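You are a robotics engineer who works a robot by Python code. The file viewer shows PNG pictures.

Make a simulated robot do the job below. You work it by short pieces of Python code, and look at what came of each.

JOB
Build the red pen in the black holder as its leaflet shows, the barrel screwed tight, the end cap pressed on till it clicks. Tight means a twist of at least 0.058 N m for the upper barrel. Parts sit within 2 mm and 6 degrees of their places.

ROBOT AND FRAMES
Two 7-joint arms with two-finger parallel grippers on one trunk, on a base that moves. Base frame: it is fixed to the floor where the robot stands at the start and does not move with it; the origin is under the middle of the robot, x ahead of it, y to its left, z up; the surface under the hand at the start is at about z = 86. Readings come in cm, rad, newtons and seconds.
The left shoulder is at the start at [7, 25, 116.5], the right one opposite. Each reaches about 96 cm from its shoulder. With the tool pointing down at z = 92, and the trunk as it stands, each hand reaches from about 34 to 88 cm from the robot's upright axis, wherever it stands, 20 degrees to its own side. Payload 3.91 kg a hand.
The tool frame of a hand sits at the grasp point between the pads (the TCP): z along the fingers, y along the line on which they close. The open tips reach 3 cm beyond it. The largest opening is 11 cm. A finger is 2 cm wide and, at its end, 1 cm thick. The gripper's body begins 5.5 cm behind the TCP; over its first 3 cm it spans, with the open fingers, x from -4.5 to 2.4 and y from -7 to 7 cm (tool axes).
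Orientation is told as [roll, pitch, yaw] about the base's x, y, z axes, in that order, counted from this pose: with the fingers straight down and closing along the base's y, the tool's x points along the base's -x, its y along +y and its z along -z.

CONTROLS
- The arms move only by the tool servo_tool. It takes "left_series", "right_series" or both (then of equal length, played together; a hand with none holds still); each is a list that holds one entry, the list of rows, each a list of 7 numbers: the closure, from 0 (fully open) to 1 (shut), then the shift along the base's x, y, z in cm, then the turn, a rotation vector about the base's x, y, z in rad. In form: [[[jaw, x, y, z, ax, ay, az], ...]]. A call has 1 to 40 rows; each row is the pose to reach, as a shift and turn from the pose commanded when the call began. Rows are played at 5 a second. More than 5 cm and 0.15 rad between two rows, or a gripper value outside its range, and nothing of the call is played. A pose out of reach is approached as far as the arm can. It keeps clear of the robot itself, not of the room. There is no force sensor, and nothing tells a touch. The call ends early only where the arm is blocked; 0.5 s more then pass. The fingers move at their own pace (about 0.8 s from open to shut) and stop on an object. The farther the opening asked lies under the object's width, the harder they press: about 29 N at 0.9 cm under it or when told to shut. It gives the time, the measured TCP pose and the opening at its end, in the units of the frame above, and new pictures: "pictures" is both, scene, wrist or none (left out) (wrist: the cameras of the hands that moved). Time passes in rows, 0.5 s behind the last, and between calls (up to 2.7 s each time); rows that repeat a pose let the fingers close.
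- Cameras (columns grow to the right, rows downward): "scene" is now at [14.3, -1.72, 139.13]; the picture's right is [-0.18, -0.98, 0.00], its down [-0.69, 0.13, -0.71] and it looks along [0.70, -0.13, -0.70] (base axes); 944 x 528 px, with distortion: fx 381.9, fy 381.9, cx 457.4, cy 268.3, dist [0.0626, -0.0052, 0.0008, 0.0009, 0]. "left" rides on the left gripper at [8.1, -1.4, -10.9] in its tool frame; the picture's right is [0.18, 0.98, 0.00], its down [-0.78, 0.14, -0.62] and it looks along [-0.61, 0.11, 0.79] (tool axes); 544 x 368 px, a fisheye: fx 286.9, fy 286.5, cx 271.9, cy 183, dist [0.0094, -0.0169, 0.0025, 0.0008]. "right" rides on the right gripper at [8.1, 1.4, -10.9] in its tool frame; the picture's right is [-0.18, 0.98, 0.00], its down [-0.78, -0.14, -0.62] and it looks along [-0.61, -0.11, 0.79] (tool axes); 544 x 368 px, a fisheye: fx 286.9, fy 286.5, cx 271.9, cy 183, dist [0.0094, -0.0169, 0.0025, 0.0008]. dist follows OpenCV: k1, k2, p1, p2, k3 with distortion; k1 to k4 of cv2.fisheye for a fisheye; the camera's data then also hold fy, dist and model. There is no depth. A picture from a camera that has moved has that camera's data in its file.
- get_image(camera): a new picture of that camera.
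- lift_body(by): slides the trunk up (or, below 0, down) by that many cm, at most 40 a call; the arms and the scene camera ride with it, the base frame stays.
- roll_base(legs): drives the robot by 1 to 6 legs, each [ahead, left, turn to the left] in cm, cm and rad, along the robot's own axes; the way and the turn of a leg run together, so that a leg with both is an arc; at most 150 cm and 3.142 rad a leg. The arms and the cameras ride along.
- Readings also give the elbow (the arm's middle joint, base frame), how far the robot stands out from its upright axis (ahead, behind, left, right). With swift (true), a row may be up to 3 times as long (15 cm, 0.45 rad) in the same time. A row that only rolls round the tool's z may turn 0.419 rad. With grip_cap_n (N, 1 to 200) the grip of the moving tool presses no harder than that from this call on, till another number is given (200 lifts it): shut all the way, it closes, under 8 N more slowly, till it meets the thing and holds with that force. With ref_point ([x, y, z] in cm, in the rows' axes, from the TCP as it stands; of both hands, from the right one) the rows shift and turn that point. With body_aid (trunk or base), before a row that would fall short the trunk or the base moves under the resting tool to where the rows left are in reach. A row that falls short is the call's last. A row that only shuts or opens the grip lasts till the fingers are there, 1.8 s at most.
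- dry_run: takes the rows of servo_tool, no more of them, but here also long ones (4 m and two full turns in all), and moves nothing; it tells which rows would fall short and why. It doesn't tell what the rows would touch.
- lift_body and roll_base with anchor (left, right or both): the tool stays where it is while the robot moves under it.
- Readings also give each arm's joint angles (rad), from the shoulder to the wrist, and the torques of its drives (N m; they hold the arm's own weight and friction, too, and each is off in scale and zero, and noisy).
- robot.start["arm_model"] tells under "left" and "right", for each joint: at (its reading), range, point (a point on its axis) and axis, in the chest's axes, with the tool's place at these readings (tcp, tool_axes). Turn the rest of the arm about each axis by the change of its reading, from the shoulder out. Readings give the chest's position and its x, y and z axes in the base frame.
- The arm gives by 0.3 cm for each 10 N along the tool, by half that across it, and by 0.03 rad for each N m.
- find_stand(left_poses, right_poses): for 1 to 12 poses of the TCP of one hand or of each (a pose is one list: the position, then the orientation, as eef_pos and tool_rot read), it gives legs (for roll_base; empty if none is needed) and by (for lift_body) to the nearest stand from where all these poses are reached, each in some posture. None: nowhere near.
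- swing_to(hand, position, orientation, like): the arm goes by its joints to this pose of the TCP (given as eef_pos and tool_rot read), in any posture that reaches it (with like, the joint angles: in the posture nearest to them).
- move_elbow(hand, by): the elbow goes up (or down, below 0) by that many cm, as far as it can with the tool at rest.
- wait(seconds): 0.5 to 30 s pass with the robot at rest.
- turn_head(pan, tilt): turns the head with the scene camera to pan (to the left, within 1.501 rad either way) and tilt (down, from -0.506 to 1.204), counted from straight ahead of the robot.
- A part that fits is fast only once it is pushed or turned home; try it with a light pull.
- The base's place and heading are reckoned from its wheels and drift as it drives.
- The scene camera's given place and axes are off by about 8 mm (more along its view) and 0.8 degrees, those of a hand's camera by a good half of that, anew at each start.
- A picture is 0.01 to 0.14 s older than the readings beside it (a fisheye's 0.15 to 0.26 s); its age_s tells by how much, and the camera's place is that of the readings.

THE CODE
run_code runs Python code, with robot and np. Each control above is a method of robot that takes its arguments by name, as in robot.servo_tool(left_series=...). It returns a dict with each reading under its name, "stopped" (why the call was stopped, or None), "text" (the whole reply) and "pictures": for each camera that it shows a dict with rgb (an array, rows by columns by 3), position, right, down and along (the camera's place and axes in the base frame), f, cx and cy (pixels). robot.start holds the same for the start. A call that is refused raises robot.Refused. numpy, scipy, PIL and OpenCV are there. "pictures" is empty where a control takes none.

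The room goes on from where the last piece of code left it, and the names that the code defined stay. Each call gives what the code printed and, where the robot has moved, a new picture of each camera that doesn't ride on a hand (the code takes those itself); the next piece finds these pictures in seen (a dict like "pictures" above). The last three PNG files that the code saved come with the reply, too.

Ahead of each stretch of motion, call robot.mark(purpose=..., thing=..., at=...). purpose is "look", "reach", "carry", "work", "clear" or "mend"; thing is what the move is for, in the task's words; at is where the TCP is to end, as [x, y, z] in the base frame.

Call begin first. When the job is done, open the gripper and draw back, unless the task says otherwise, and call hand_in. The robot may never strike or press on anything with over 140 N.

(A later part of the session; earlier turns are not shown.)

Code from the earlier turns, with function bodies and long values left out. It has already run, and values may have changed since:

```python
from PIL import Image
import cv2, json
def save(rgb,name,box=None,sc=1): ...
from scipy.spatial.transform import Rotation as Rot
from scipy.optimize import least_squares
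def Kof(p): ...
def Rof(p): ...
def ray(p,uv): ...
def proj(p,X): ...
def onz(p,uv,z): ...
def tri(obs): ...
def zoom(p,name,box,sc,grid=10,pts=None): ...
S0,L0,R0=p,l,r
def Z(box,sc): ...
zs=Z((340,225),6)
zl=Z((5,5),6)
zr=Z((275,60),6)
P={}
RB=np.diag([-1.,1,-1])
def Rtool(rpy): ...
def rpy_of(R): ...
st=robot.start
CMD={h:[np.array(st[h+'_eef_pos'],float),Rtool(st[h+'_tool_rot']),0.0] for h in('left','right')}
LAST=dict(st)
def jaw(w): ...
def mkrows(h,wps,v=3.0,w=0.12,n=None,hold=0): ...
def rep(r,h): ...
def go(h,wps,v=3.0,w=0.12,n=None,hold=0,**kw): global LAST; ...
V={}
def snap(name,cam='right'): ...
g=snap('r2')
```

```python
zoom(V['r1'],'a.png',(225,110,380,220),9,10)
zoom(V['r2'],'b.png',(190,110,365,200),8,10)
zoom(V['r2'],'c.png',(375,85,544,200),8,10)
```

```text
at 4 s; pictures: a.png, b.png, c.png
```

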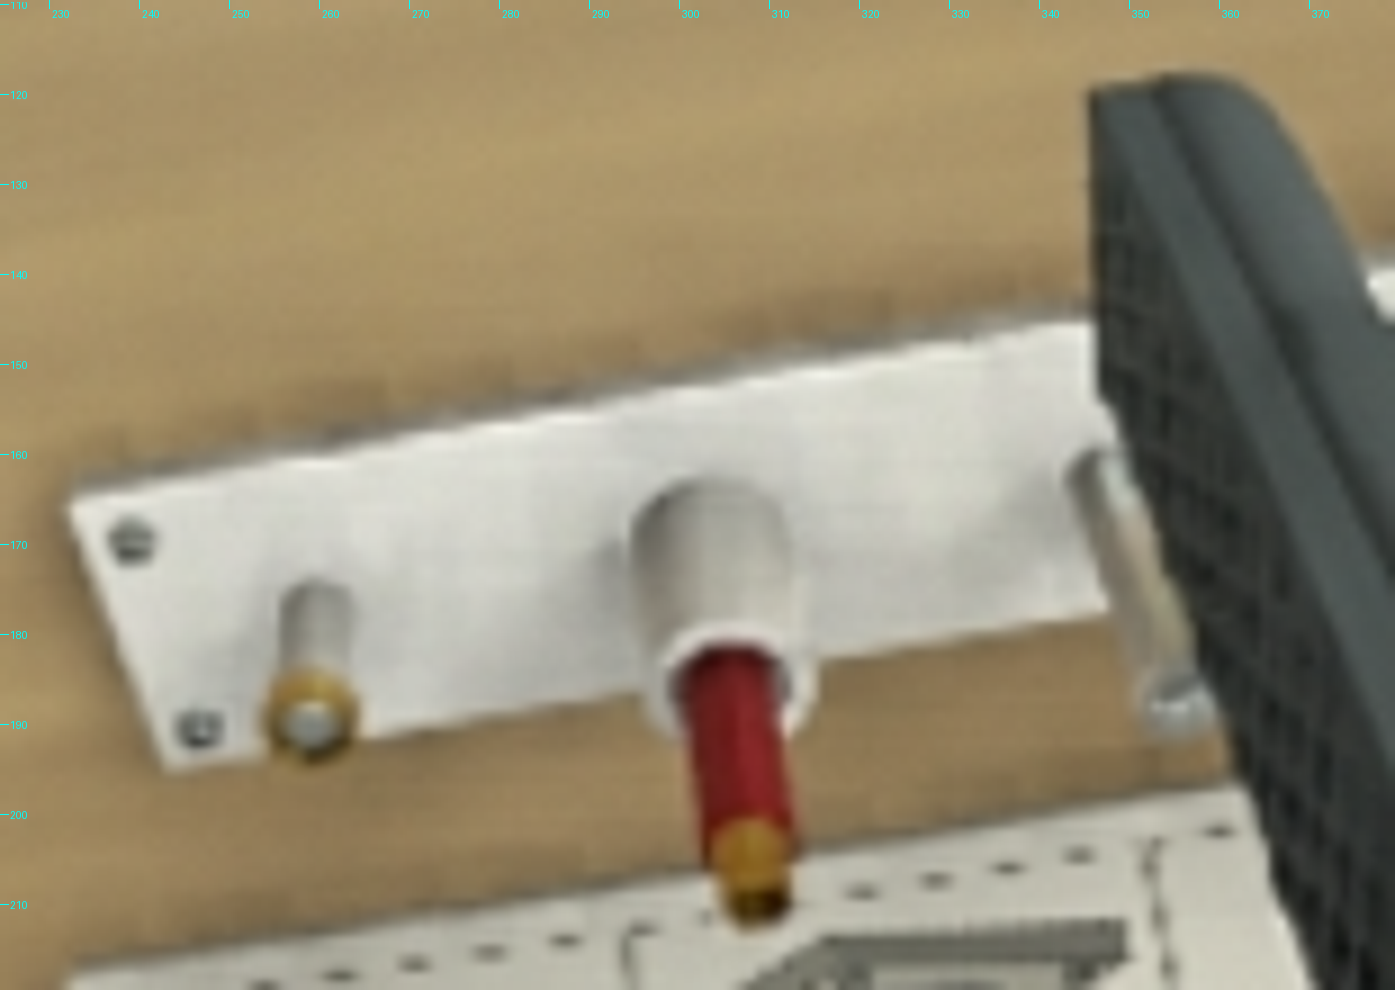

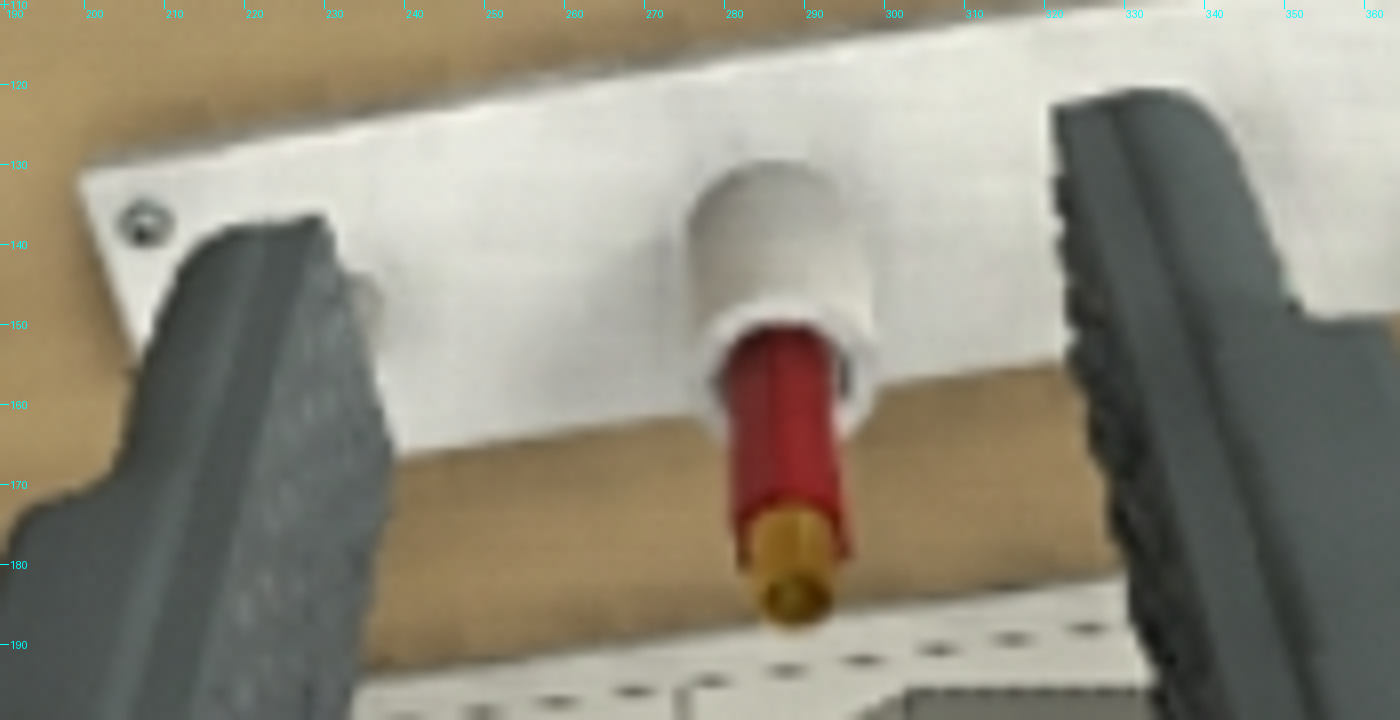

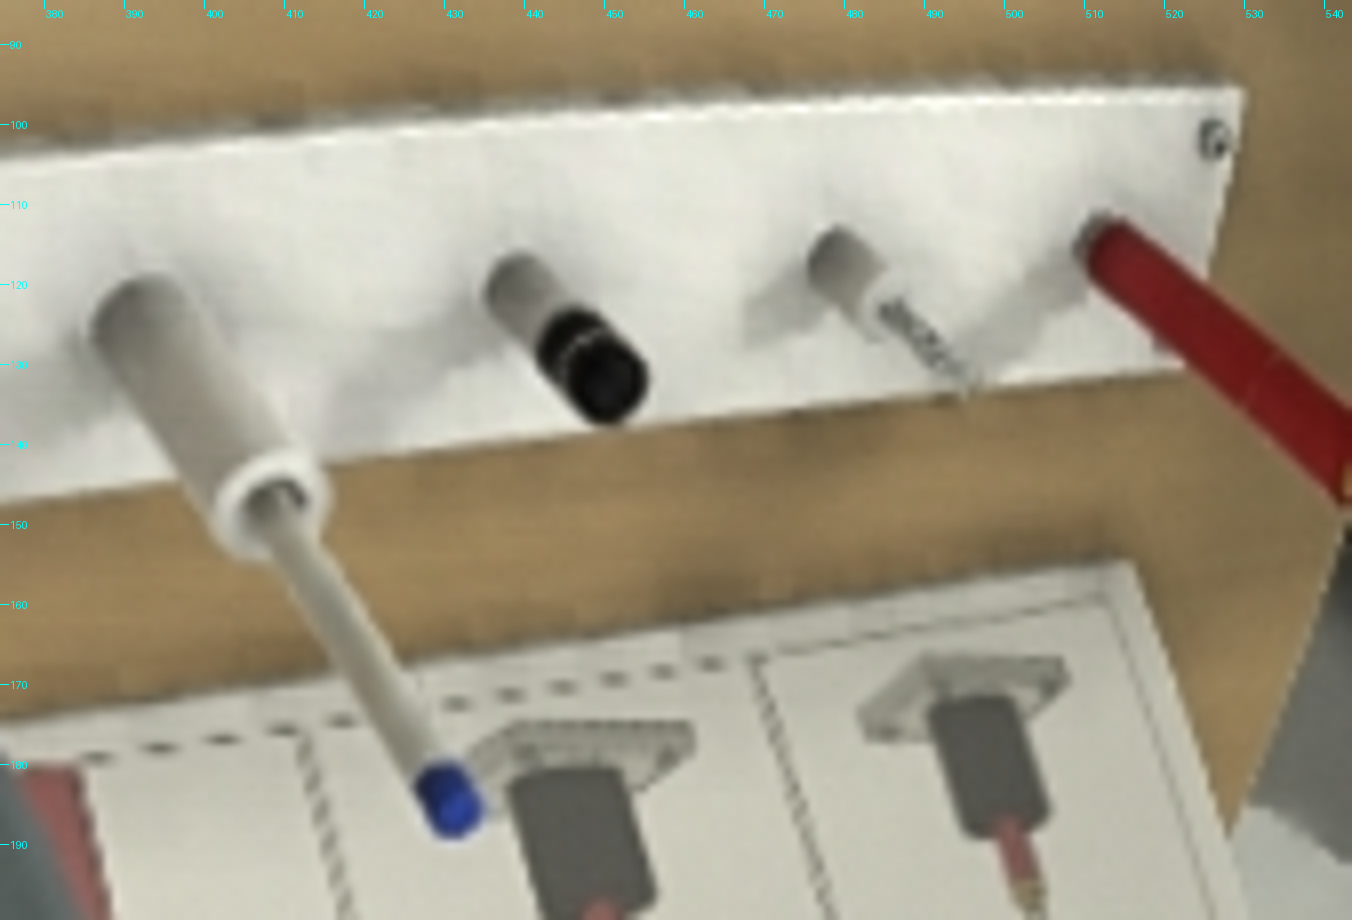

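```python
z1=Z((225,110),9);z2=Z((190,110),8)
print(tri([(V['r0'],zr(422,938)),(V['r1'],z1(756,903)),(V['r2'],z2(796,597))]))
print(tri([(V['r0'],zr(86,766)),(V['r1'],z1(131,541)),(V['r2'],z2(145,223))]))
r=go('right',[([63.8,-21.6,98.8],[0,0,0.11],jaw(3.0))])
g=snap('r3')
save(g['rgb'],'r.png',None,2)
zoom(g,'a.png',(150,50,400,190),6)
```

```text
(array([ 63.85660062, -21.32144343,  94.55493712]), [array([ 0.1, -0.1]), array([-0.1, -0.1]), array([-0.1,  0.2])])
(array([ 63.06862987, -29.24016241,  87.01434197]), [array([-0.1, -0.2]), array([0.4, 0.1]), array([-0.4,  0. ])])
right pos [63.74, -21.47, 98.9] rot [0.001, 0.0, 0.112] w 3.02 | cmd [ 63.8 -21.6  98.8] [0.   0.   0.11] stopped None t 5.2
   q [1.496, 0.695, -1.421, 1.607, -1.628, 1.67, -2.347] tau [24.79, 0.84, 9.47, 1.2, -0.12, -0.01, -0.01] elbow [38.82, -48.96, 114.69] chest [0.52, -0.12, 116.5]
at 5 s; pictures: scene, r.png, a.png
```

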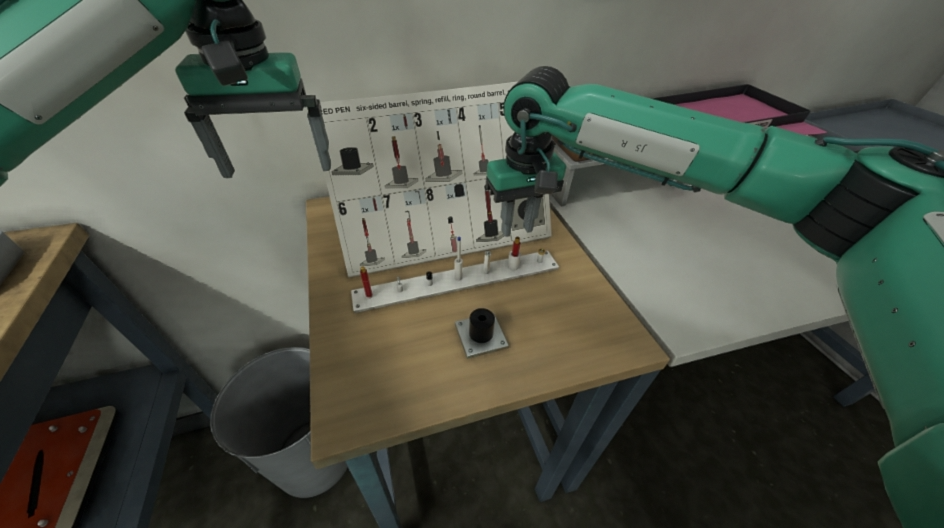

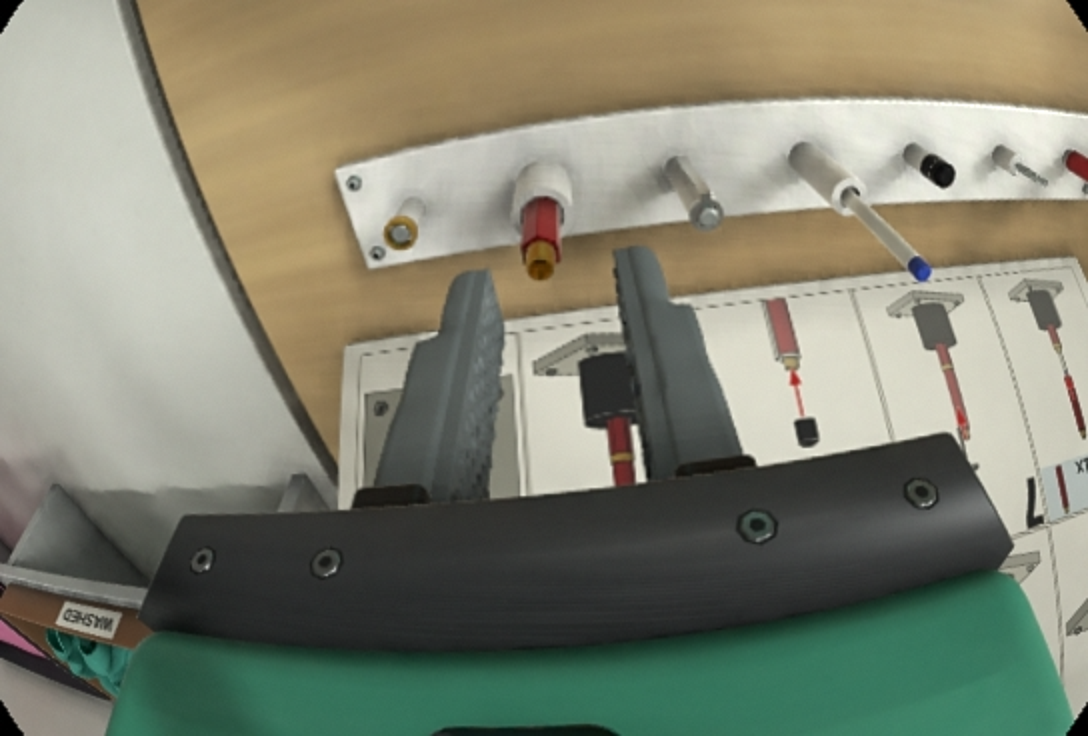

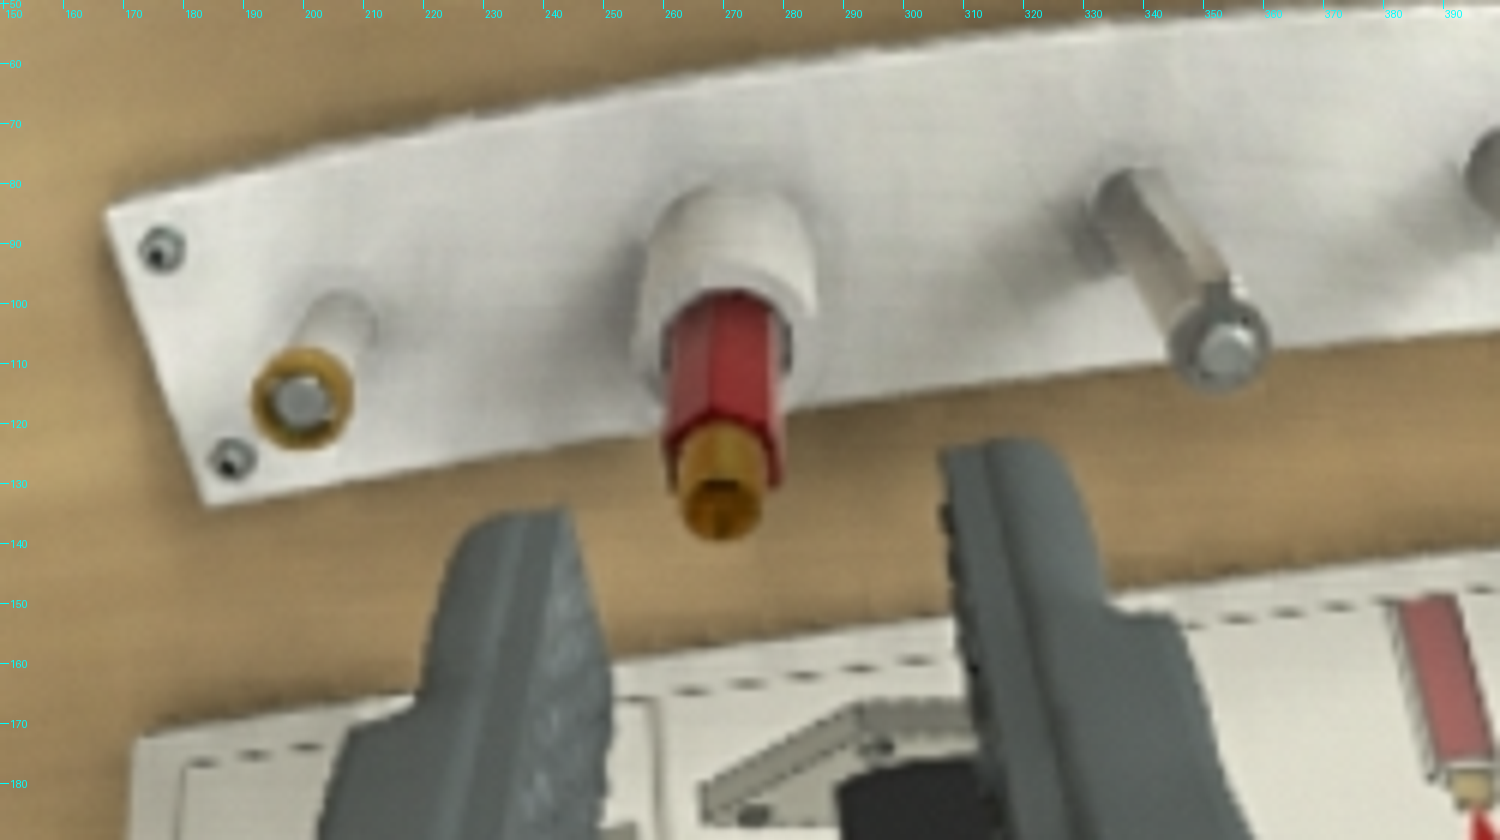

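```python
def tiles(items,name,half=12,sc=10,cols=6,gain=1.0):
    from PIL import ImageDraw
    T=2*half*sc;rows=-(-len(items)//cols)
    M=Image.new('RGB',(T*min(cols,len(items)),T*rows))
    for i,(lab,g,uv) in enumerate(items):
        u,v=uv
        A=np.array([[1/sc,0,u-half+.5/sc],[0,1/sc,v-half+.5/sc]])
        t=cv2.warpAffine(np.asarray(g['rgb']),A,(T,T),flags=cv2.INTER_CUBIC|cv2.WARP_INVERSE_MAP)
        if gain!=1: t=(255*(t/255.)**(1/gain)).astype(np.uint8)
        im=Image.fromarray(t);d=ImageDraw.Draw(im);c=T/2
        for a,b in[((c-25,c),(c-8,c)),((c+8,c),(c+25,c)),((c,c-25),(c,c-8)),((c,c+8),(c,c+25))]: d.line([a,b],fill=(0,255,0))
        d.point((c,c),fill=(0,255,0));d.text((3,3),lab,fill=(255,0,255));d.rectangle([0,0,T-1,T-1],outline=(0,0,0))
        M.paste(im,((i%cols)*T,(i//cols)*T))
    M.save(name)
z3=Z((150,50),6);z1h=Z((345,12),12);z2c=Z((375,85),8)
OB={ 'rNR':{'r0':zr(86,766),'r1':z1(131,541),'r2':z2(145,223),'r3':z3(162,249)},
 'rFR':{'r0':zr(116,857),'r1':z1(199,728),'r3':z3(233,459)},
 'rNL':{'r0':zr(1305,495),'r1':(506.8,126.7),'r2':z2c(1212,139)},
 'hNR':{'r0':zr(619,151),'r1':z1h(179,216)},
 'hNL':{'r0':zr(834,113),'r1':z1h(773,167)},
 'hFR':{'r1':z1h(245,811),'r2':(363.2,25.2)},
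 'hole':{'r0':zr(803,305),'r1':z1h(687,604)},
 'lbtop':{'r0':zr(422,936),'r1':z1(756,903),'r2':z2(796,597),'r3':z3(721,510)},
 'ringpin':{'r0':zr(184,854),'r1':z1(313,722),'r3':z3(301,401)},
 'cNR':{'r0':zr(53,745),'r1':z1(68,497),'r2':z2(77,176),'r3':z3(104,210)},
 'cFR':{'r0':zr(93,879),'r1':z1(166,773),'r3':z3(206,507)},
 'cNL':{'r0':zr(1325,467),'r1':(510.7,120.3),'r2':z2c(1243,91)},
 'leafBR':{'r0':zr(36,985),'r1':z1(68,975),'r3':z3(134,740)},
 'leafBL':{'r0':zr(1282,694),'r1':(499.5,170.3),'r2':z2c(1133,560),'r3':(538.3,128.3)},
}
items=[(k+' '+v,V[v],uv) for k,o in OB.items() for v,uv in o.items()]
tiles(items[:24],'a.png');tiles(items[24:],'b.png')
FO=[('r0',1,1,(382.5,115.7)),('r0',1,-1,(382,146.2)),('r0',-1,1,(174,146.7)),('r0',-1,-1,(185,174)),
('r1',1,1,(345.5,119.6)),('r1',1,-1,(346.5,152.8)),('r1',-1,1,(207,140.5)),('r1',-1,-1,(217.5,170)),
('r2',1,1,(321,122.5)),('r2',1,-1,(322.8,153.3)),('r2',-1,1,(229.9,136.3)),('r2',-1,-1,(238.6,166.4)),
('r3',1,1,(306.2,124.7)),('r3',-1,1,(243.8,134.2)),('r3',-1,-1,(251.3,162.8))]
tiles([(f'{v} {a} {b}',V[v],uv) for v,a,b,uv in FO],'c.png',cols=4)
```

```text
at 5 s; pictures: a.png, b.png, c.png
```

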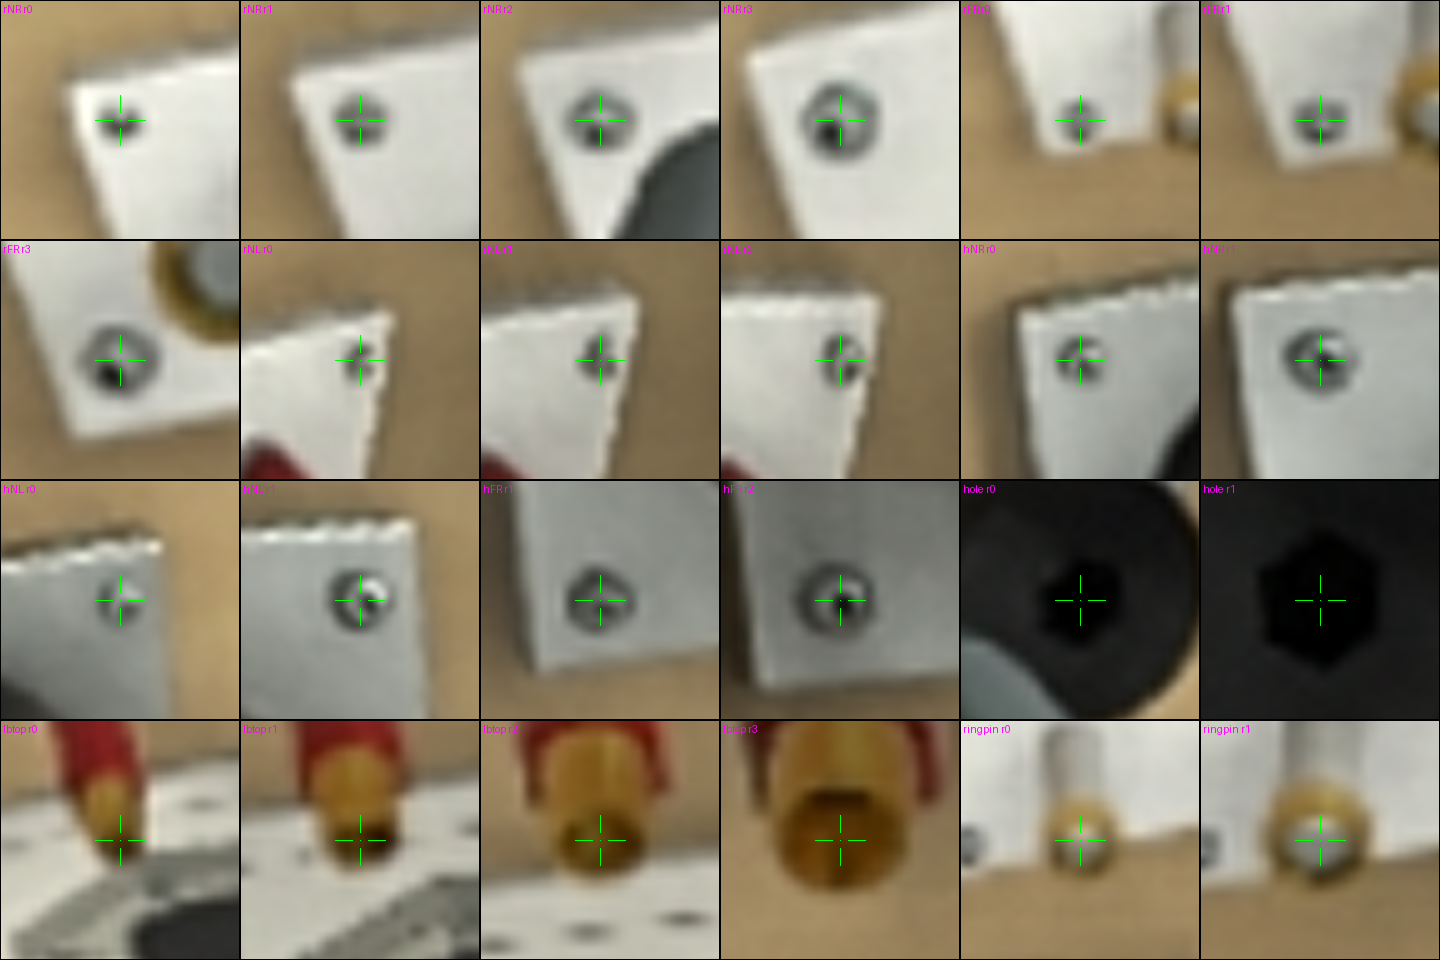

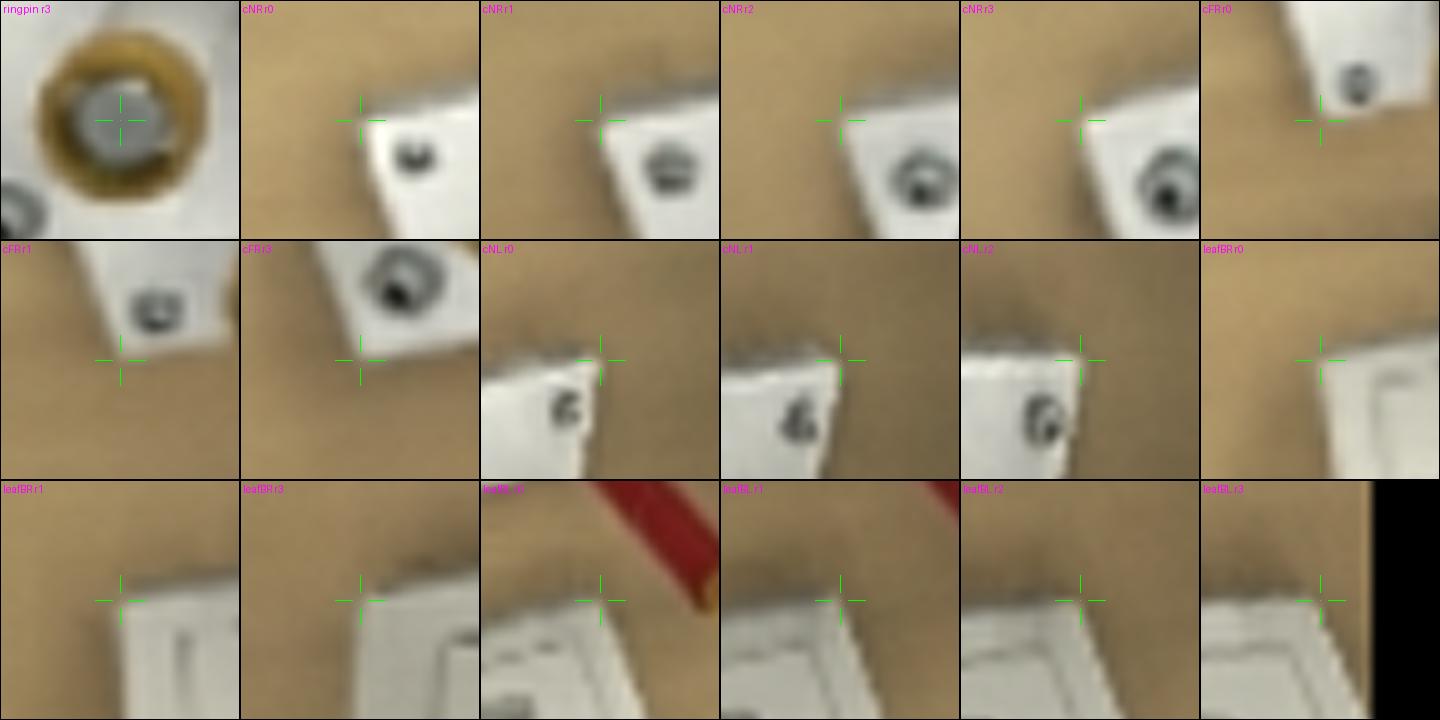

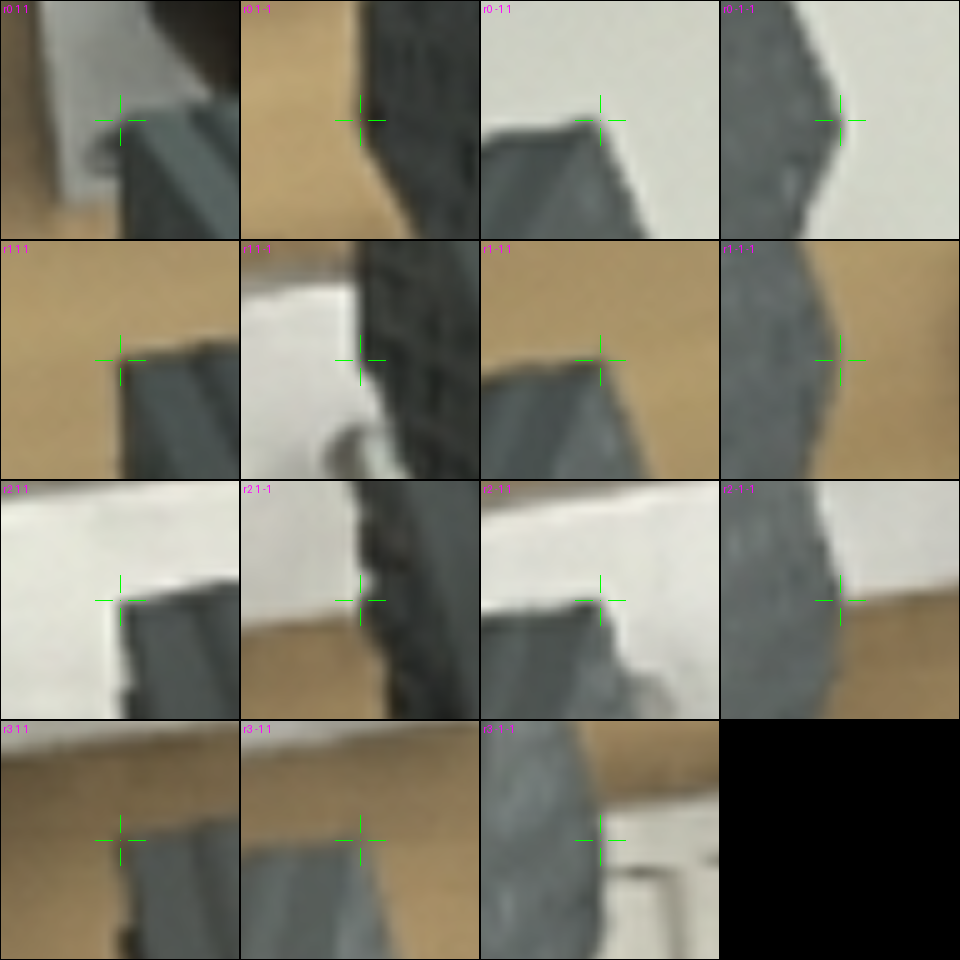

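```python
# nominal mounts
def mount(g): return g['tR'].T@(g['position']-g['tp']), g['tR'].T@Rof(g)
for k in['r0','r1','r2','r3','l0']: print(k,np.round(mount(V[k])[0],3),np.round(Rot.from_matrix(mount(V[k])[1]).as_rotvec(),4))
def orth(M): u,_,vt=np.linalg.svd(M);return u@vt
M0={'right':(np.mean([mount(V[k])[0] for k in['r0','r1','r2','r3']],0),orth(np.mean([mount(V[k])[1] for k in['r0','r1','r2','r3']],0))),
    'left':(mount(V['l0'])[0],orth(mount(V['l0'])[1]))}
def withpose(g,pos,R):
    c={k:g[k] for k in('f','fy','cx','cy','dist','model','rgb')};c['position']=pos;c['right'],c['down'],c['along']=R.T;return c
def rv(v): return Rot.from_rotvec(v).as_matrix()
for k,o in P.items():
    if k in('rNL','rFL','rNR','rFR','hNL','hNR','hole','lbtop'):
        for g,uv in o:
            if g is S0: OB.setdefault(k,{})['s0']=uv
            if g is L0: OB.setdefault(k,{})['l0']=uv
OB['leafBL']['s0']=zs(48,309);OB['leafBL']['l0']=(232.5,78.5);OB['leafBR']['s0']=zs(1268,66)
OB['cNL']['s0']=zs(80,514);OB['cNL']['l0']=zl(1371,74);OB['cNR']['s0']=zs(1314,248);OB['cNR']['l0']=zl(58,242)
OB['cFR']['s0']=zs(1246,149);OB['cFR']['l0']=zl(86,394)
OB['cFL']={'s0':zs(65,390),'l0':zl(1366,288)}
OB['hFL']={'s0':zs(720,590),'r2':(420,24.3)}
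FO+=[('l0',1,1,(354.5,160.3)),('l0',1,-1,(345.3,184.5)),('l0',-1,1,(167.7,130.3)),('l0',-1,-1,(167.5,158.5))]
tiles([(f'{v} {a} {b}',V[v],uv) for v,a,b,uv in FO[-4:]]+[('hFL',V['r2'],OB['hFL']['r2'])],'c.png',cols=5)
HE={'right':np.zeros(6),'left':np.zeros(6)};DV={};LM={};FG=np.array([1.0,0.0])
def toolcam(h,he=None):
    he=HE[h] if he is None else he
    return M0[h][0]+he[:3], rv(he[3:])@M0[h][1]
def toolpose(k,dv=None):
    g=V[k];dv=DV.get(k,np.zeros(6)) if dv is None else dv
    return g['tp']+dv[:3], rv(dv[3:])@g['tR']
def cam(k,he=None,dv=None):
    g=V[k];dv=DV.get(k,np.zeros(6)) if dv is None else dv
    if g['cam']=='scene': return withpose(g,g['position']+dv[:3],rv(dv[3:])@orth(Rof(g)))
    tp,tR=toolpose(k,dv);cp,cR=toolcam(g['cam'],he)
    return withpose(g,tp+tR@cp,tR@cR)
def tcam(k,he=None):
    g=V[k];return withpose(g,*toolcam(g['cam'],he))
def BA(verbose=True):
    global FG
    views=sorted({v for o in OB.values() for v in o});names=[k for k,o in OB.items() if len(o)>1]
    for k in names:
        if k not in LM: LM[k]=tri([(cam(v),uv) for v,uv in OB[k].items()])[0]
    x0=np.r_[HE['right'],HE['left'],FG,np.concatenate([DV.get(v,np.zeros(6)) for v in views]),np.concatenate([LM[k] for k in names])]
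    byv={v:[(i,OB[k][v]) for i,k in enumerate(names) if v in OB[k]] for v in views}
    def un(x): return {'right':x[:6],'left':x[6:12]},x[12:14],x[14:14+6*len(views)].reshape(-1,6),x[14+6*len(views):].reshape(-1,3)
    def res(x,out=None):
        he,fg,dv,X=un(x);r=[]
        for h in he: r+=[he[h][:3]/.4,he[h][3:]/.008]
        r.append([(fg[0]-1)/.1,fg[1]/.05])
        for v,d in zip(views,dv):
            sc=V[v]['cam']=='scene'
            r+=[d[:3]/(.8 if sc else .06),d[3:]/(.014 if sc else .002)]
            if not byv[v]: continue
            c=cam(v,he.get(V[v]['cam']),d)
            e=proj(c,X[[i for i,_ in byv[v]]]).reshape(-1,2)-np.array([uv for _,uv in byv[v]])
            r.append(e.ravel()/.3)
            if out is not None: out[v]={names[i]:np.round(q,1).tolist() for (i,_),q in zip(byv[v],e)}
        for v,sy,sx,uv in FO:
            e=proj(tcam(v,he[V[v]['cam']]),[sx*fg[0],sy*(V[v]['w']/2+fg[1]),3])-uv
            r.append(e/(.4 if sx>0 else .9))
            if out is not None: out.setdefault('F',[]).append(np.round(e,1).tolist())
        D=dict(zip(names,X))
        for grp in(['rNR','rFR','rNL','rFL'],['hNR','hNL','hFR','hFL'],['cNR','cFR','cNL','cFL']):
            z=np.array([D[k][2] for k in grp]);r.append((z-z.mean())/.01)
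            a,b,c_,d=[D[k][:2] for k in grp];r.append((a+d-b-c_)/.01);r.append([(np.linalg.norm(a-d)-np.linalg.norm(b-c_))/.01])
        r.append([(np.linalg.norm(D['hNR']-D['hNL'])-np.linalg.norm(D['hNR']-D['hFR']))/.01])
        r.append((D['hole'][:2]-np.mean([D[k][:2] for k in['hNR','hNL','hFR','hFL']],0))/.03)
        return np.concatenate([np.ravel(q) for q in r])
    s=least_squares(res,x0,loss='soft_l1',f_scale=2,x_scale='jac')
    he,FG,dv,X=un(s.x);HE.update(he);DV.update(zip(views,dv));LM.update(zip(names,X))
    sd=np.sqrt(np.diag(np.linalg.inv(s.jac.T@s.jac)))
    print('cost',s.cost,len(s.fun)-len(s.x),'HE',{h:np.round(HE[h],4).tolist() for h in HE},'sd',np.round(sd[:12],4),'FG',FG)
    if verbose:
        o={};res(s.x,o)
        for k in o: print(k,o[k], np.round(DV.get(k,0),4))
        for k in names: print(k,np.round(LM[k],2))
BA()
```

```text
r0 [  8.002   1.561 -10.902] [-0.4822 -0.5791  1.6764]
r1 [  8.102   1.62  -10.951] [-0.482  -0.5804  1.6766]
r2 [  8.084   1.54  -10.941] [-0.4839 -0.5765  1.6786]
r3 [  8.026   1.568 -10.948] [-0.4822 -0.5787  1.6774]
l0 [  8.055  -1.423 -10.915] [-0.551  -0.4604  1.3379]
cost 62.19399036921618 145 HE {'right': [-0.5048, -0.3952, 1.0159, 0.0115, -0.0004, -0.0036], 'left': [1.0546, 0.2671, -0.1525, -0.007, -0.0001, -0.0087]} sd [0.055  0.0381 0.0658 0.0022 0.0031 0.0018 0.0782 0.0583 0.0682 0.0027
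 0.0043 0.0025] FG [0.9498022 0.086056 ]
l0 {'rNR': [-0.1, 0.0], 'rNL': [0.1, -0.2], 'lbtop': [-0.1, 0.2], 'cNR': [0.1, -0.4], 'cFR': [0.1, 0.1], 'cNL': [0.3, 0.2], 'leafBL': [-0.1, -0.0], 'rFL': [-0.0, 0.1], 'cFL': [-0.3, 0.0]} [ 0.0184  0.0349  0.0019  0.0015 -0.0004 -0.0014]
r0 {'rNR': [0.1, 0.1], 'rFR': [-0.1, -0.1], 'rNL': [-0.3, 0.2], 'hNR': [0.2, -0.1], 'hNL': [0.1, -0.1], 'hole': [0.1, 0.1], 'lbtop': [-0.2, 0.1], 'ringpin': [0.2, 0.1], 'cNR': [-0.1, 0.5], 'cFR': [0.5, -0.3], 'cNL': [-0.3, -0.1], 'leafBR': [-0.2, -0.1], 'leafBL': [0.2, -0.2]} [ 0.05    0.0551  0.0241  0.0001 -0.001   0.0003]
r1 {'rNR': [0.3, -0.0], 'rFR': [0.2, 0.1], 'rNL': [-0.1, -0.1], 'hNR': [-0.0, -0.0], 'hNL': [0.0, 0.0], 'hFR': [-0.1, 0.3], 'hole': [-0.0, 0.0], 'lbtop': [0.0, -0.2], 'ringpin': [-0.3, -0.1], 'cNR': [-0.1, 0.3], 'cFR': [0.1, -0.4], 'cNL': [-0.0, 0.3], 'leafBR': [-0.0, 0.2], 'leafBL': [0.0, -0.3]} [ 0.0598 -0.0322 -0.0996 -0.0027 -0.0001  0.0004]
r2 {'rNR': [-0.1, -0.1], 'rNL': [0.2, 0.2], 'hFR': [0.1, 0.2], 'lbtop': [-0.0, 0.0], 'cNR': [-0.2, 0.0], 'cNL': [0.5, -0.2], 'leafBL': [0.1, 0.2], 'hFL': [-0.3, -0.6]} [-0.2919 -0.1497  0.2297  0.003   0.0009  0.0015]
r3 {'rNR': [-0.0, -0.0], 'rFR': [-0.1, 0.1], 'lbtop': [0.1, -0.1], 'ringpin': [0.1, -0.0], 'cNR': [-0.2, -0.1], 'cFR': [0.1, 0.2], 'leafBR': [0.1, -0.2], 'leafBL': [-0.2, -0.0]} [-0.0059  0.0421 -0.0556 -0.0018  0.0002 -0.0002]
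s0 {'rNR': [0.1, -0.1], 'rFR': [0.1, 0.2], 'rNL': [0.0, 0.1], 'hNR': [0.0, -0.0], 'hNL': [-0.2, 0.1], 'hole': [-0.0, 0.1], 'lbtop': [0.0, -0.2], 'cNR': [-0.1, 0.1], 'cFR': [-0.2, 0.1], 'cNL': [0.2, 0.0], 'leafBR': [-0.0, -0.2], 'leafBL': [-0.1, -0.4], 'rFL': [0.0, 0.2], 'cFL': [-0.0, 0.2], 'hFL': [0.0, -0.3]} [-1.7690e-01  2.5380e-01 -1.0153e+00 -7.2000e-03 -6.0000e-04 -5.0000e-04]
F [[-0.0, -0.0], [-0.5, 0.8], [-0.3, -0.2], [0.2, 0.0], [-0.3, 0.2], [0.1, -1.5], [0.3, -0.2], [-0.3, -0.8], [0.1, 0.3], [1.2, 0.9], [-0.1, 0.1], [-0.2, -0.4], [-0.0, 0.1], [0.2, -0.2], [0.6, 1.3], [0.3, -0.4], [-0.7, -0.4], [-0.3, 0.5], [0.4, -0.4]] 0
rNR [ 63.26 -29.81  86.63]
rFR [ 66.66 -29.45  86.63]
rNL [59.31  7.5  86.63]
hNR [ 47.63 -15.28  86.57]
hNL [47.06 -9.86 86.57]
hFR [ 53.04 -14.71  86.57]
hole [ 50.05 -12.29  90.56]
lbtop [ 64.27 -21.93  93.63]
ringpin [ 64.79 -27.45  88.99]
cNR [ 62.62 -30.64  86.43]
cFR [ 67.54 -30.12  86.43]
cNL [58.46  8.23 86.43]
leafBR [ 71.89 -32.57  86.22]
leafBL [67.12  9.34 86.39]
rFL [62.71  7.86 86.63]
cFL [63.38  8.75 86.43]
hFL [52.47 -9.29 86.57]
at 5 s; pictures: c.png
```

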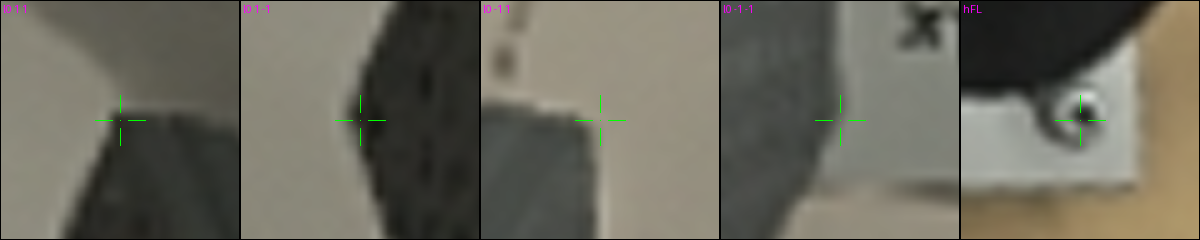

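```python
OB['hFL']['r2']=(418.9,23.8);OB['hFR']['r2']=(362.8,25.2)
FO[-4:]=[('l0',1,1,(354.0,159.4)),('l0',1,-1,(343.9,183.7)),('l0',-1,1,(166.7,130.3)),('l0',-1,-1,(167.5,158.5))]
BA()
def intool(k,X):
    tp,tR=toolpose(k);return (np.array(X)-tp)@tR
print(intool('r3',LM['lbtop']))
def circ(c,r,n=24,ph=0):
    a=np.arange(n)*2*np.pi/n+ph;return np.array(c)+np.c_[r*np.cos(a),r*np.sin(a),0*a]
d=LM['rNL']-LM['rNR'];yaw_r=np.arctan2(-d[0],d[1]);d=LM['hNL']-LM['hNR']+LM['hFL']-LM['hFR'];yaw_h=np.arctan2(-d[0],d[1]);print(yaw_r,yaw_h)
rc=np.mean([LM[k] for k in['cNR','cFR','cNL','cFL']],0);ry=np.array([-np.sin(yaw_r),np.cos(yaw_r),0])
posts=[rc+ry*5.5*i for i in range(-3,4)];print(np.round(posts,2))
b=LM['lbtop']
pts=np.r_[circ(b,.36),circ(b-[0,0,.9],.58,6,yaw_r),circ(posts[1]+[0,0,3],.95),circ(posts[1],.95)]
zoom(V['r3'],'a.png',(235,70,305,150),12,10,proj(cam('r3'),pts))
zoom(V['r1'],'b.png',(280,150,330,220),14,10,proj(cam('r1'),pts))
zoom(V['r1'],'c.png',(345,12,430,92),12,10,proj(cam('r1'),np.r_[circ(LM['hole'],.65,6,yaw_h),circ(LM['hole'],1.8,36),circ(LM['hole']*[1,1,0]+[0,0,86.43],1.8,36)]))
```

```text
cost 56.53617953708543 145 HE {'right': [-0.5059, -0.3932, 1.0163, 0.0113, -0.0003, -0.0029], 'left': [1.0564, 0.3278, -0.1561, -0.0077, -0.0011, -0.0066]} sd [0.0549 0.0377 0.0658 0.0022 0.0031 0.0018 0.0764 0.0565 0.0665 0.0027
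 0.0042 0.0023] FG [0.95115889 0.08597696]
l0 {'rNR': [-0.1, 0.0], 'rNL': [0.1, -0.2], 'lbtop': [-0.1, 0.3], 'cNR': [0.1, -0.4], 'cFR': [0.1, 0.1], 'cNL': [0.3, 0.2], 'leafBL': [-0.0, -0.0], 'rFL': [-0.0, 0.1], 'cFL': [-0.3, 0.0]} [ 0.0224  0.0292  0.0086  0.0009 -0.0004 -0.0005]
r0 {'rNR': [0.1, 0.1], 'rFR': [-0.1, -0.1], 'rNL': [-0.2, 0.2], 'hNR': [0.2, -0.2], 'hNL': [-0.0, -0.1], 'hole': [0.0, 0.1], 'lbtop': [-0.2, 0.1], 'ringpin': [0.2, 0.1], 'cNR': [-0.1, 0.4], 'cFR': [0.5, -0.3], 'cNL': [-0.3, -0.1], 'leafBR': [-0.2, -0.1], 'leafBL': [0.2, -0.1]} [ 0.0442  0.0508  0.0185  0.0004 -0.0011  0.0006]
r1 {'rNR': [0.3, -0.0], 'rFR': [0.2, 0.1], 'rNL': [-0.1, -0.1], 'hNR': [-0.0, -0.0], 'hNL': [-0.2, 0.1], 'hFR': [-0.1, 0.1], 'hole': [-0.0, 0.0], 'lbtop': [0.1, -0.2], 'ringpin': [-0.3, -0.1], 'cNR': [-0.1, 0.3], 'cFR': [0.1, -0.4], 'cNL': [0.0, 0.4], 'leafBR': [-0.0, 0.2], 'leafBL': [0.0, -0.3]} [ 0.0567 -0.0374 -0.1118 -0.0023 -0.0005  0.0006]
r2 {'rNR': [-0.1, -0.0], 'rNL': [0.1, 0.2], 'hFR': [-0.0, 0.1], 'lbtop': [-0.2, -0.1], 'cNR': [-0.2, 0.1], 'cNL': [0.4, -0.3], 'leafBL': [0.0, 0.1], 'hFL': [0.1, -0.2]} [-0.2972 -0.1195  0.2572  0.0026  0.0015  0.0006]
r3 {'rNR': [-0.0, -0.0], 'rFR': [-0.1, 0.1], 'lbtop': [0.1, -0.1], 'ringpin': [0.1, -0.0], 'cNR': [-0.2, -0.1], 'cFR': [0.1, 0.2], 'leafBR': [0.1, -0.2], 'leafBL': [-0.2, 0.0]} [-0.0023  0.0472 -0.0538 -0.0017  0.0002 -0.0005]
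s0 {'rNR': [0.1, -0.1], 'rFR': [0.1, 0.2], 'rNL': [-0.0, 0.1], 'hNR': [-0.1, 0.0], 'hNL': [-0.1, 0.0], 'hole': [-0.0, 0.1], 'lbtop': [-0.0, -0.2], 'cNR': [-0.1, 0.1], 'cFR': [-0.2, 0.1], 'cNL': [0.2, 0.0], 'leafBR': [-0.0, -0.2], 'leafBL': [-0.0, -0.4], 'rFL': [0.0, 0.1], 'cFL': [-0.0, 0.2], 'hFL': [0.1, -0.2]} [-2.238e-01  2.366e-01 -9.689e-01 -6.200e-03 -8.000e-04 -7.000e-04]
F [[-0.0, -0.1], [-0.5, 0.8], [-0.3, -0.1], [0.2, 0.1], [-0.3, 0.1], [0.1, -1.5], [0.3, -0.2], [-0.3, -0.8], [0.1, 0.2], [1.2, 0.9], [-0.2, 0.1], [-0.1, -0.3], [-0.0, 0.0], [0.2, -0.2], [0.6, 1.3], [0.1, -0.2], [0.1, -0.2], [-0.1, 0.2], [-0.3, -0.6]] 0
rNR [ 63.26 -29.81  86.61]
rFR [ 66.67 -29.45  86.61]
rNL [59.35  7.54 86.61]
hNR [ 47.64 -15.26  86.53]
hNL [47.07 -9.86 86.53]
hFR [ 53.04 -14.7   86.53]
hole [ 50.06 -12.28  90.54]
lbtop [ 64.28 -21.92  93.62]
ringpin [ 64.79 -27.45  88.97]
cNR [ 62.62 -30.64  86.41]
cFR [ 67.54 -30.13  86.41]
cNL [58.5   8.27 86.41]
leafBR [ 71.89 -32.58  86.2 ]
leafBL [67.16  9.37 86.37]
rFL [62.75  7.9  86.61]
cFL [63.43  8.79 86.41]
hFL [52.48 -9.29 86.53]
[-0.48204385 -0.55506547  5.22490622]
0.1043948109743202 0.10398145447663301
[[ 6.474e+01 -2.734e+01  8.641e+01]
 [ 6.417e+01 -2.187e+01  8.641e+01]
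 [ 6.359e+01 -1.640e+01  8.641e+01]
 [ 6.302e+01 -1.093e+01  8.641e+01]
 [ 6.245e+01 -5.460e+00  8.641e+01]
 [ 6.188e+01  1.000e-02  8.641e+01]
 [ 6.130e+01  5.480e+00  8.641e+01]]
at 5 s; pictures: a.png, b.png, c.png
```

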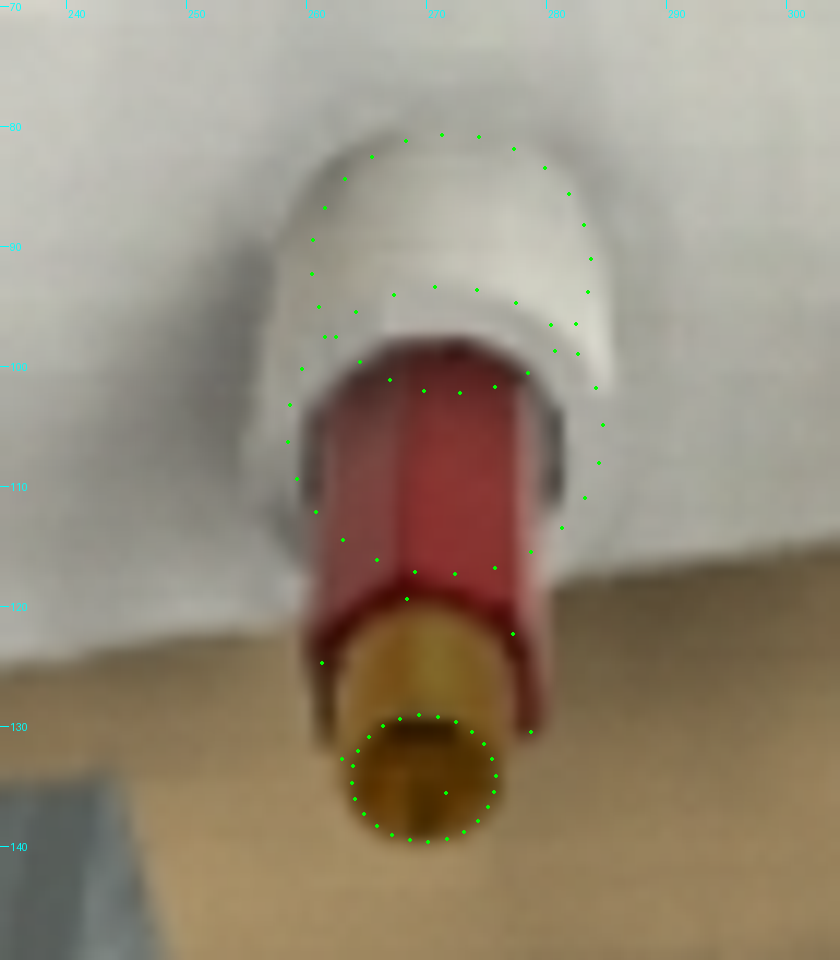

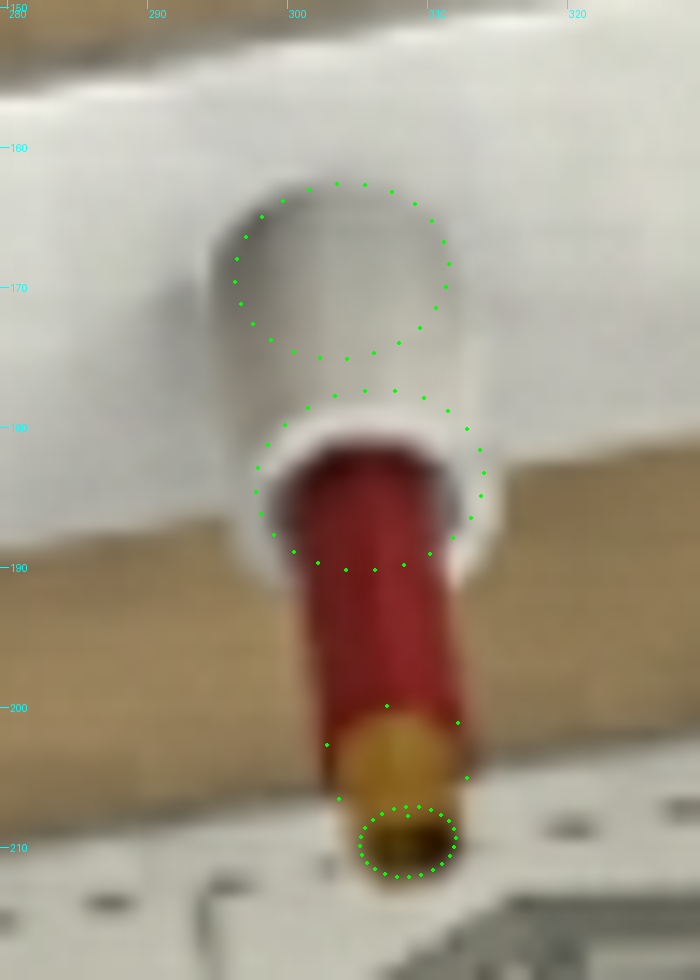

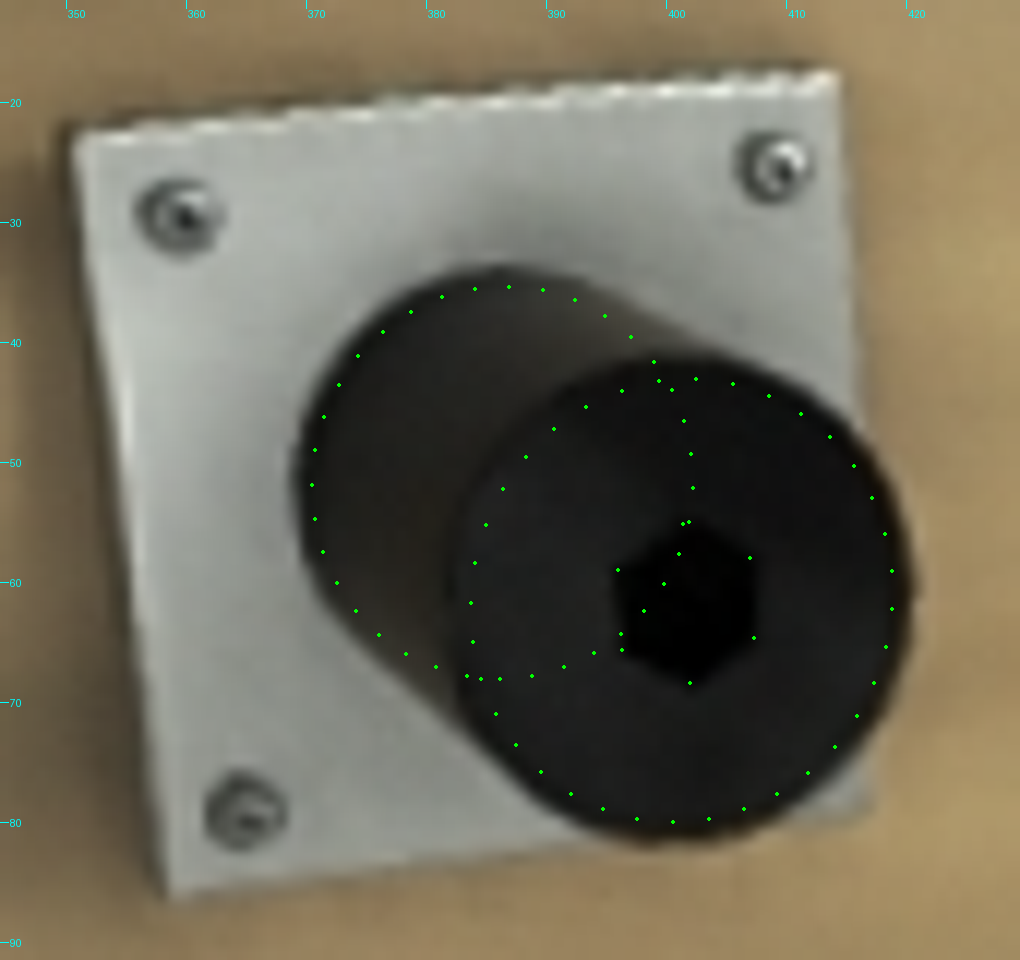

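```python
import time
o=robot.get_image(camera='right');print(o['text'],o['taken'])
g=snap('r3b');print(g['position'],V['r3']['position'],[(k,V[k]['age_s']) for k in V])
def shift(a,b,box):
    A=cv2.cvtColor(np.asarray(a['rgb']),cv2.COLOR_RGB2GRAY).astype(np.float32);B=cv2.cvtColor(np.asarray(b['rgb']),cv2.COLOR_RGB2GRAY).astype(np.float32)
    x0,y0,x1,y1=box;W=np.array([[1,0,x0],[0,1,y0]],np.float32)
    cc,W=cv2.findTransformECC(A[y0:y1,x0:x1].copy(),B,W,cv2.MOTION_TRANSLATION,(3,100,1e-6),None,3)
    return W[:,2]-[x0,y0],cc
for bx in[(250,85,290,145),(160,75,215,135),(440,60,490,100),(370,140,420,225)]: print(shift(V['r3'],g,bx))
print(np.std(V['r3']['rgb'].astype(float)-g['rgb']),np.std(o['pictures']['right']['rgb'].astype(float)-g['rgb']))
```

```text
taken 
[ 55.59 -20.82 109.85] [ 55.59 -20.82 109.85] [('r0', 0.218), ('l0', 0.205), ('s0', 0.042), ('r1', 0.197), ('r2', 0.197), ('r3', 0.203), ('r3b', 0.203)]
(array([0.01629639, 0.00753784]), 0.999872753740281)
(array([2.59399414e-03, 3.05175781e-05]), 0.9994887306867629)
(array([-0.0123291, -0.0525856]), 0.9991894054737052)
(array([0.0050354, 0.0052948]), 0.99887351494681)
3.806976795366974 1.5284087169406382
at 5 s; pictures: none, as the robot has not moved
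```

```python
np.set_printoptions(suppress=True,precision=3,linewidth=160)
tp,tR=toolpose('r3');off=CMD['right'][0]-tp;print(off,rpy_of(tR))
tgt=np.array([64.25,-21.91,94.2])+off
robot.mark(purpose='reach',thing='six-sided barrel',at=list(tgt))
r=go('right',[(tgt+[0,0,3.2],[0,0,0.105],jaw(2.4)),(tgt,None,jaw(2.2))],v=1.5,hold=1)
g=snap('r4')
zoom(g,'a.png',(130,60,400,210),5,10,proj(cam('r4'),np.r_[pts,[LM[k] for k in['rNR','rFR','ringpin','cNR','cFR','leafBR']]]))
```

```text
[ 0.062 -0.177 -0.046] [-0.001  0.     0.111]
right pos [64.2, -21.76, 94.28] rot [0.0, -0.007, 0.104] w 2.26 | cmd [ 64.31 -22.09  94.15] [0.    0.    0.105] stopped None t 7.1
   q [1.456, 0.7, -1.473, 1.592, -1.667, 1.592, -2.358] tau [24.65, 0.79, 9.32, 1.35, 0.02, 0.07, -0.03] elbow [38.64, -49.19, 112.82] chest [0.42, -0.13, 116.33]
at 7 s; pictures: scene, a.png
```

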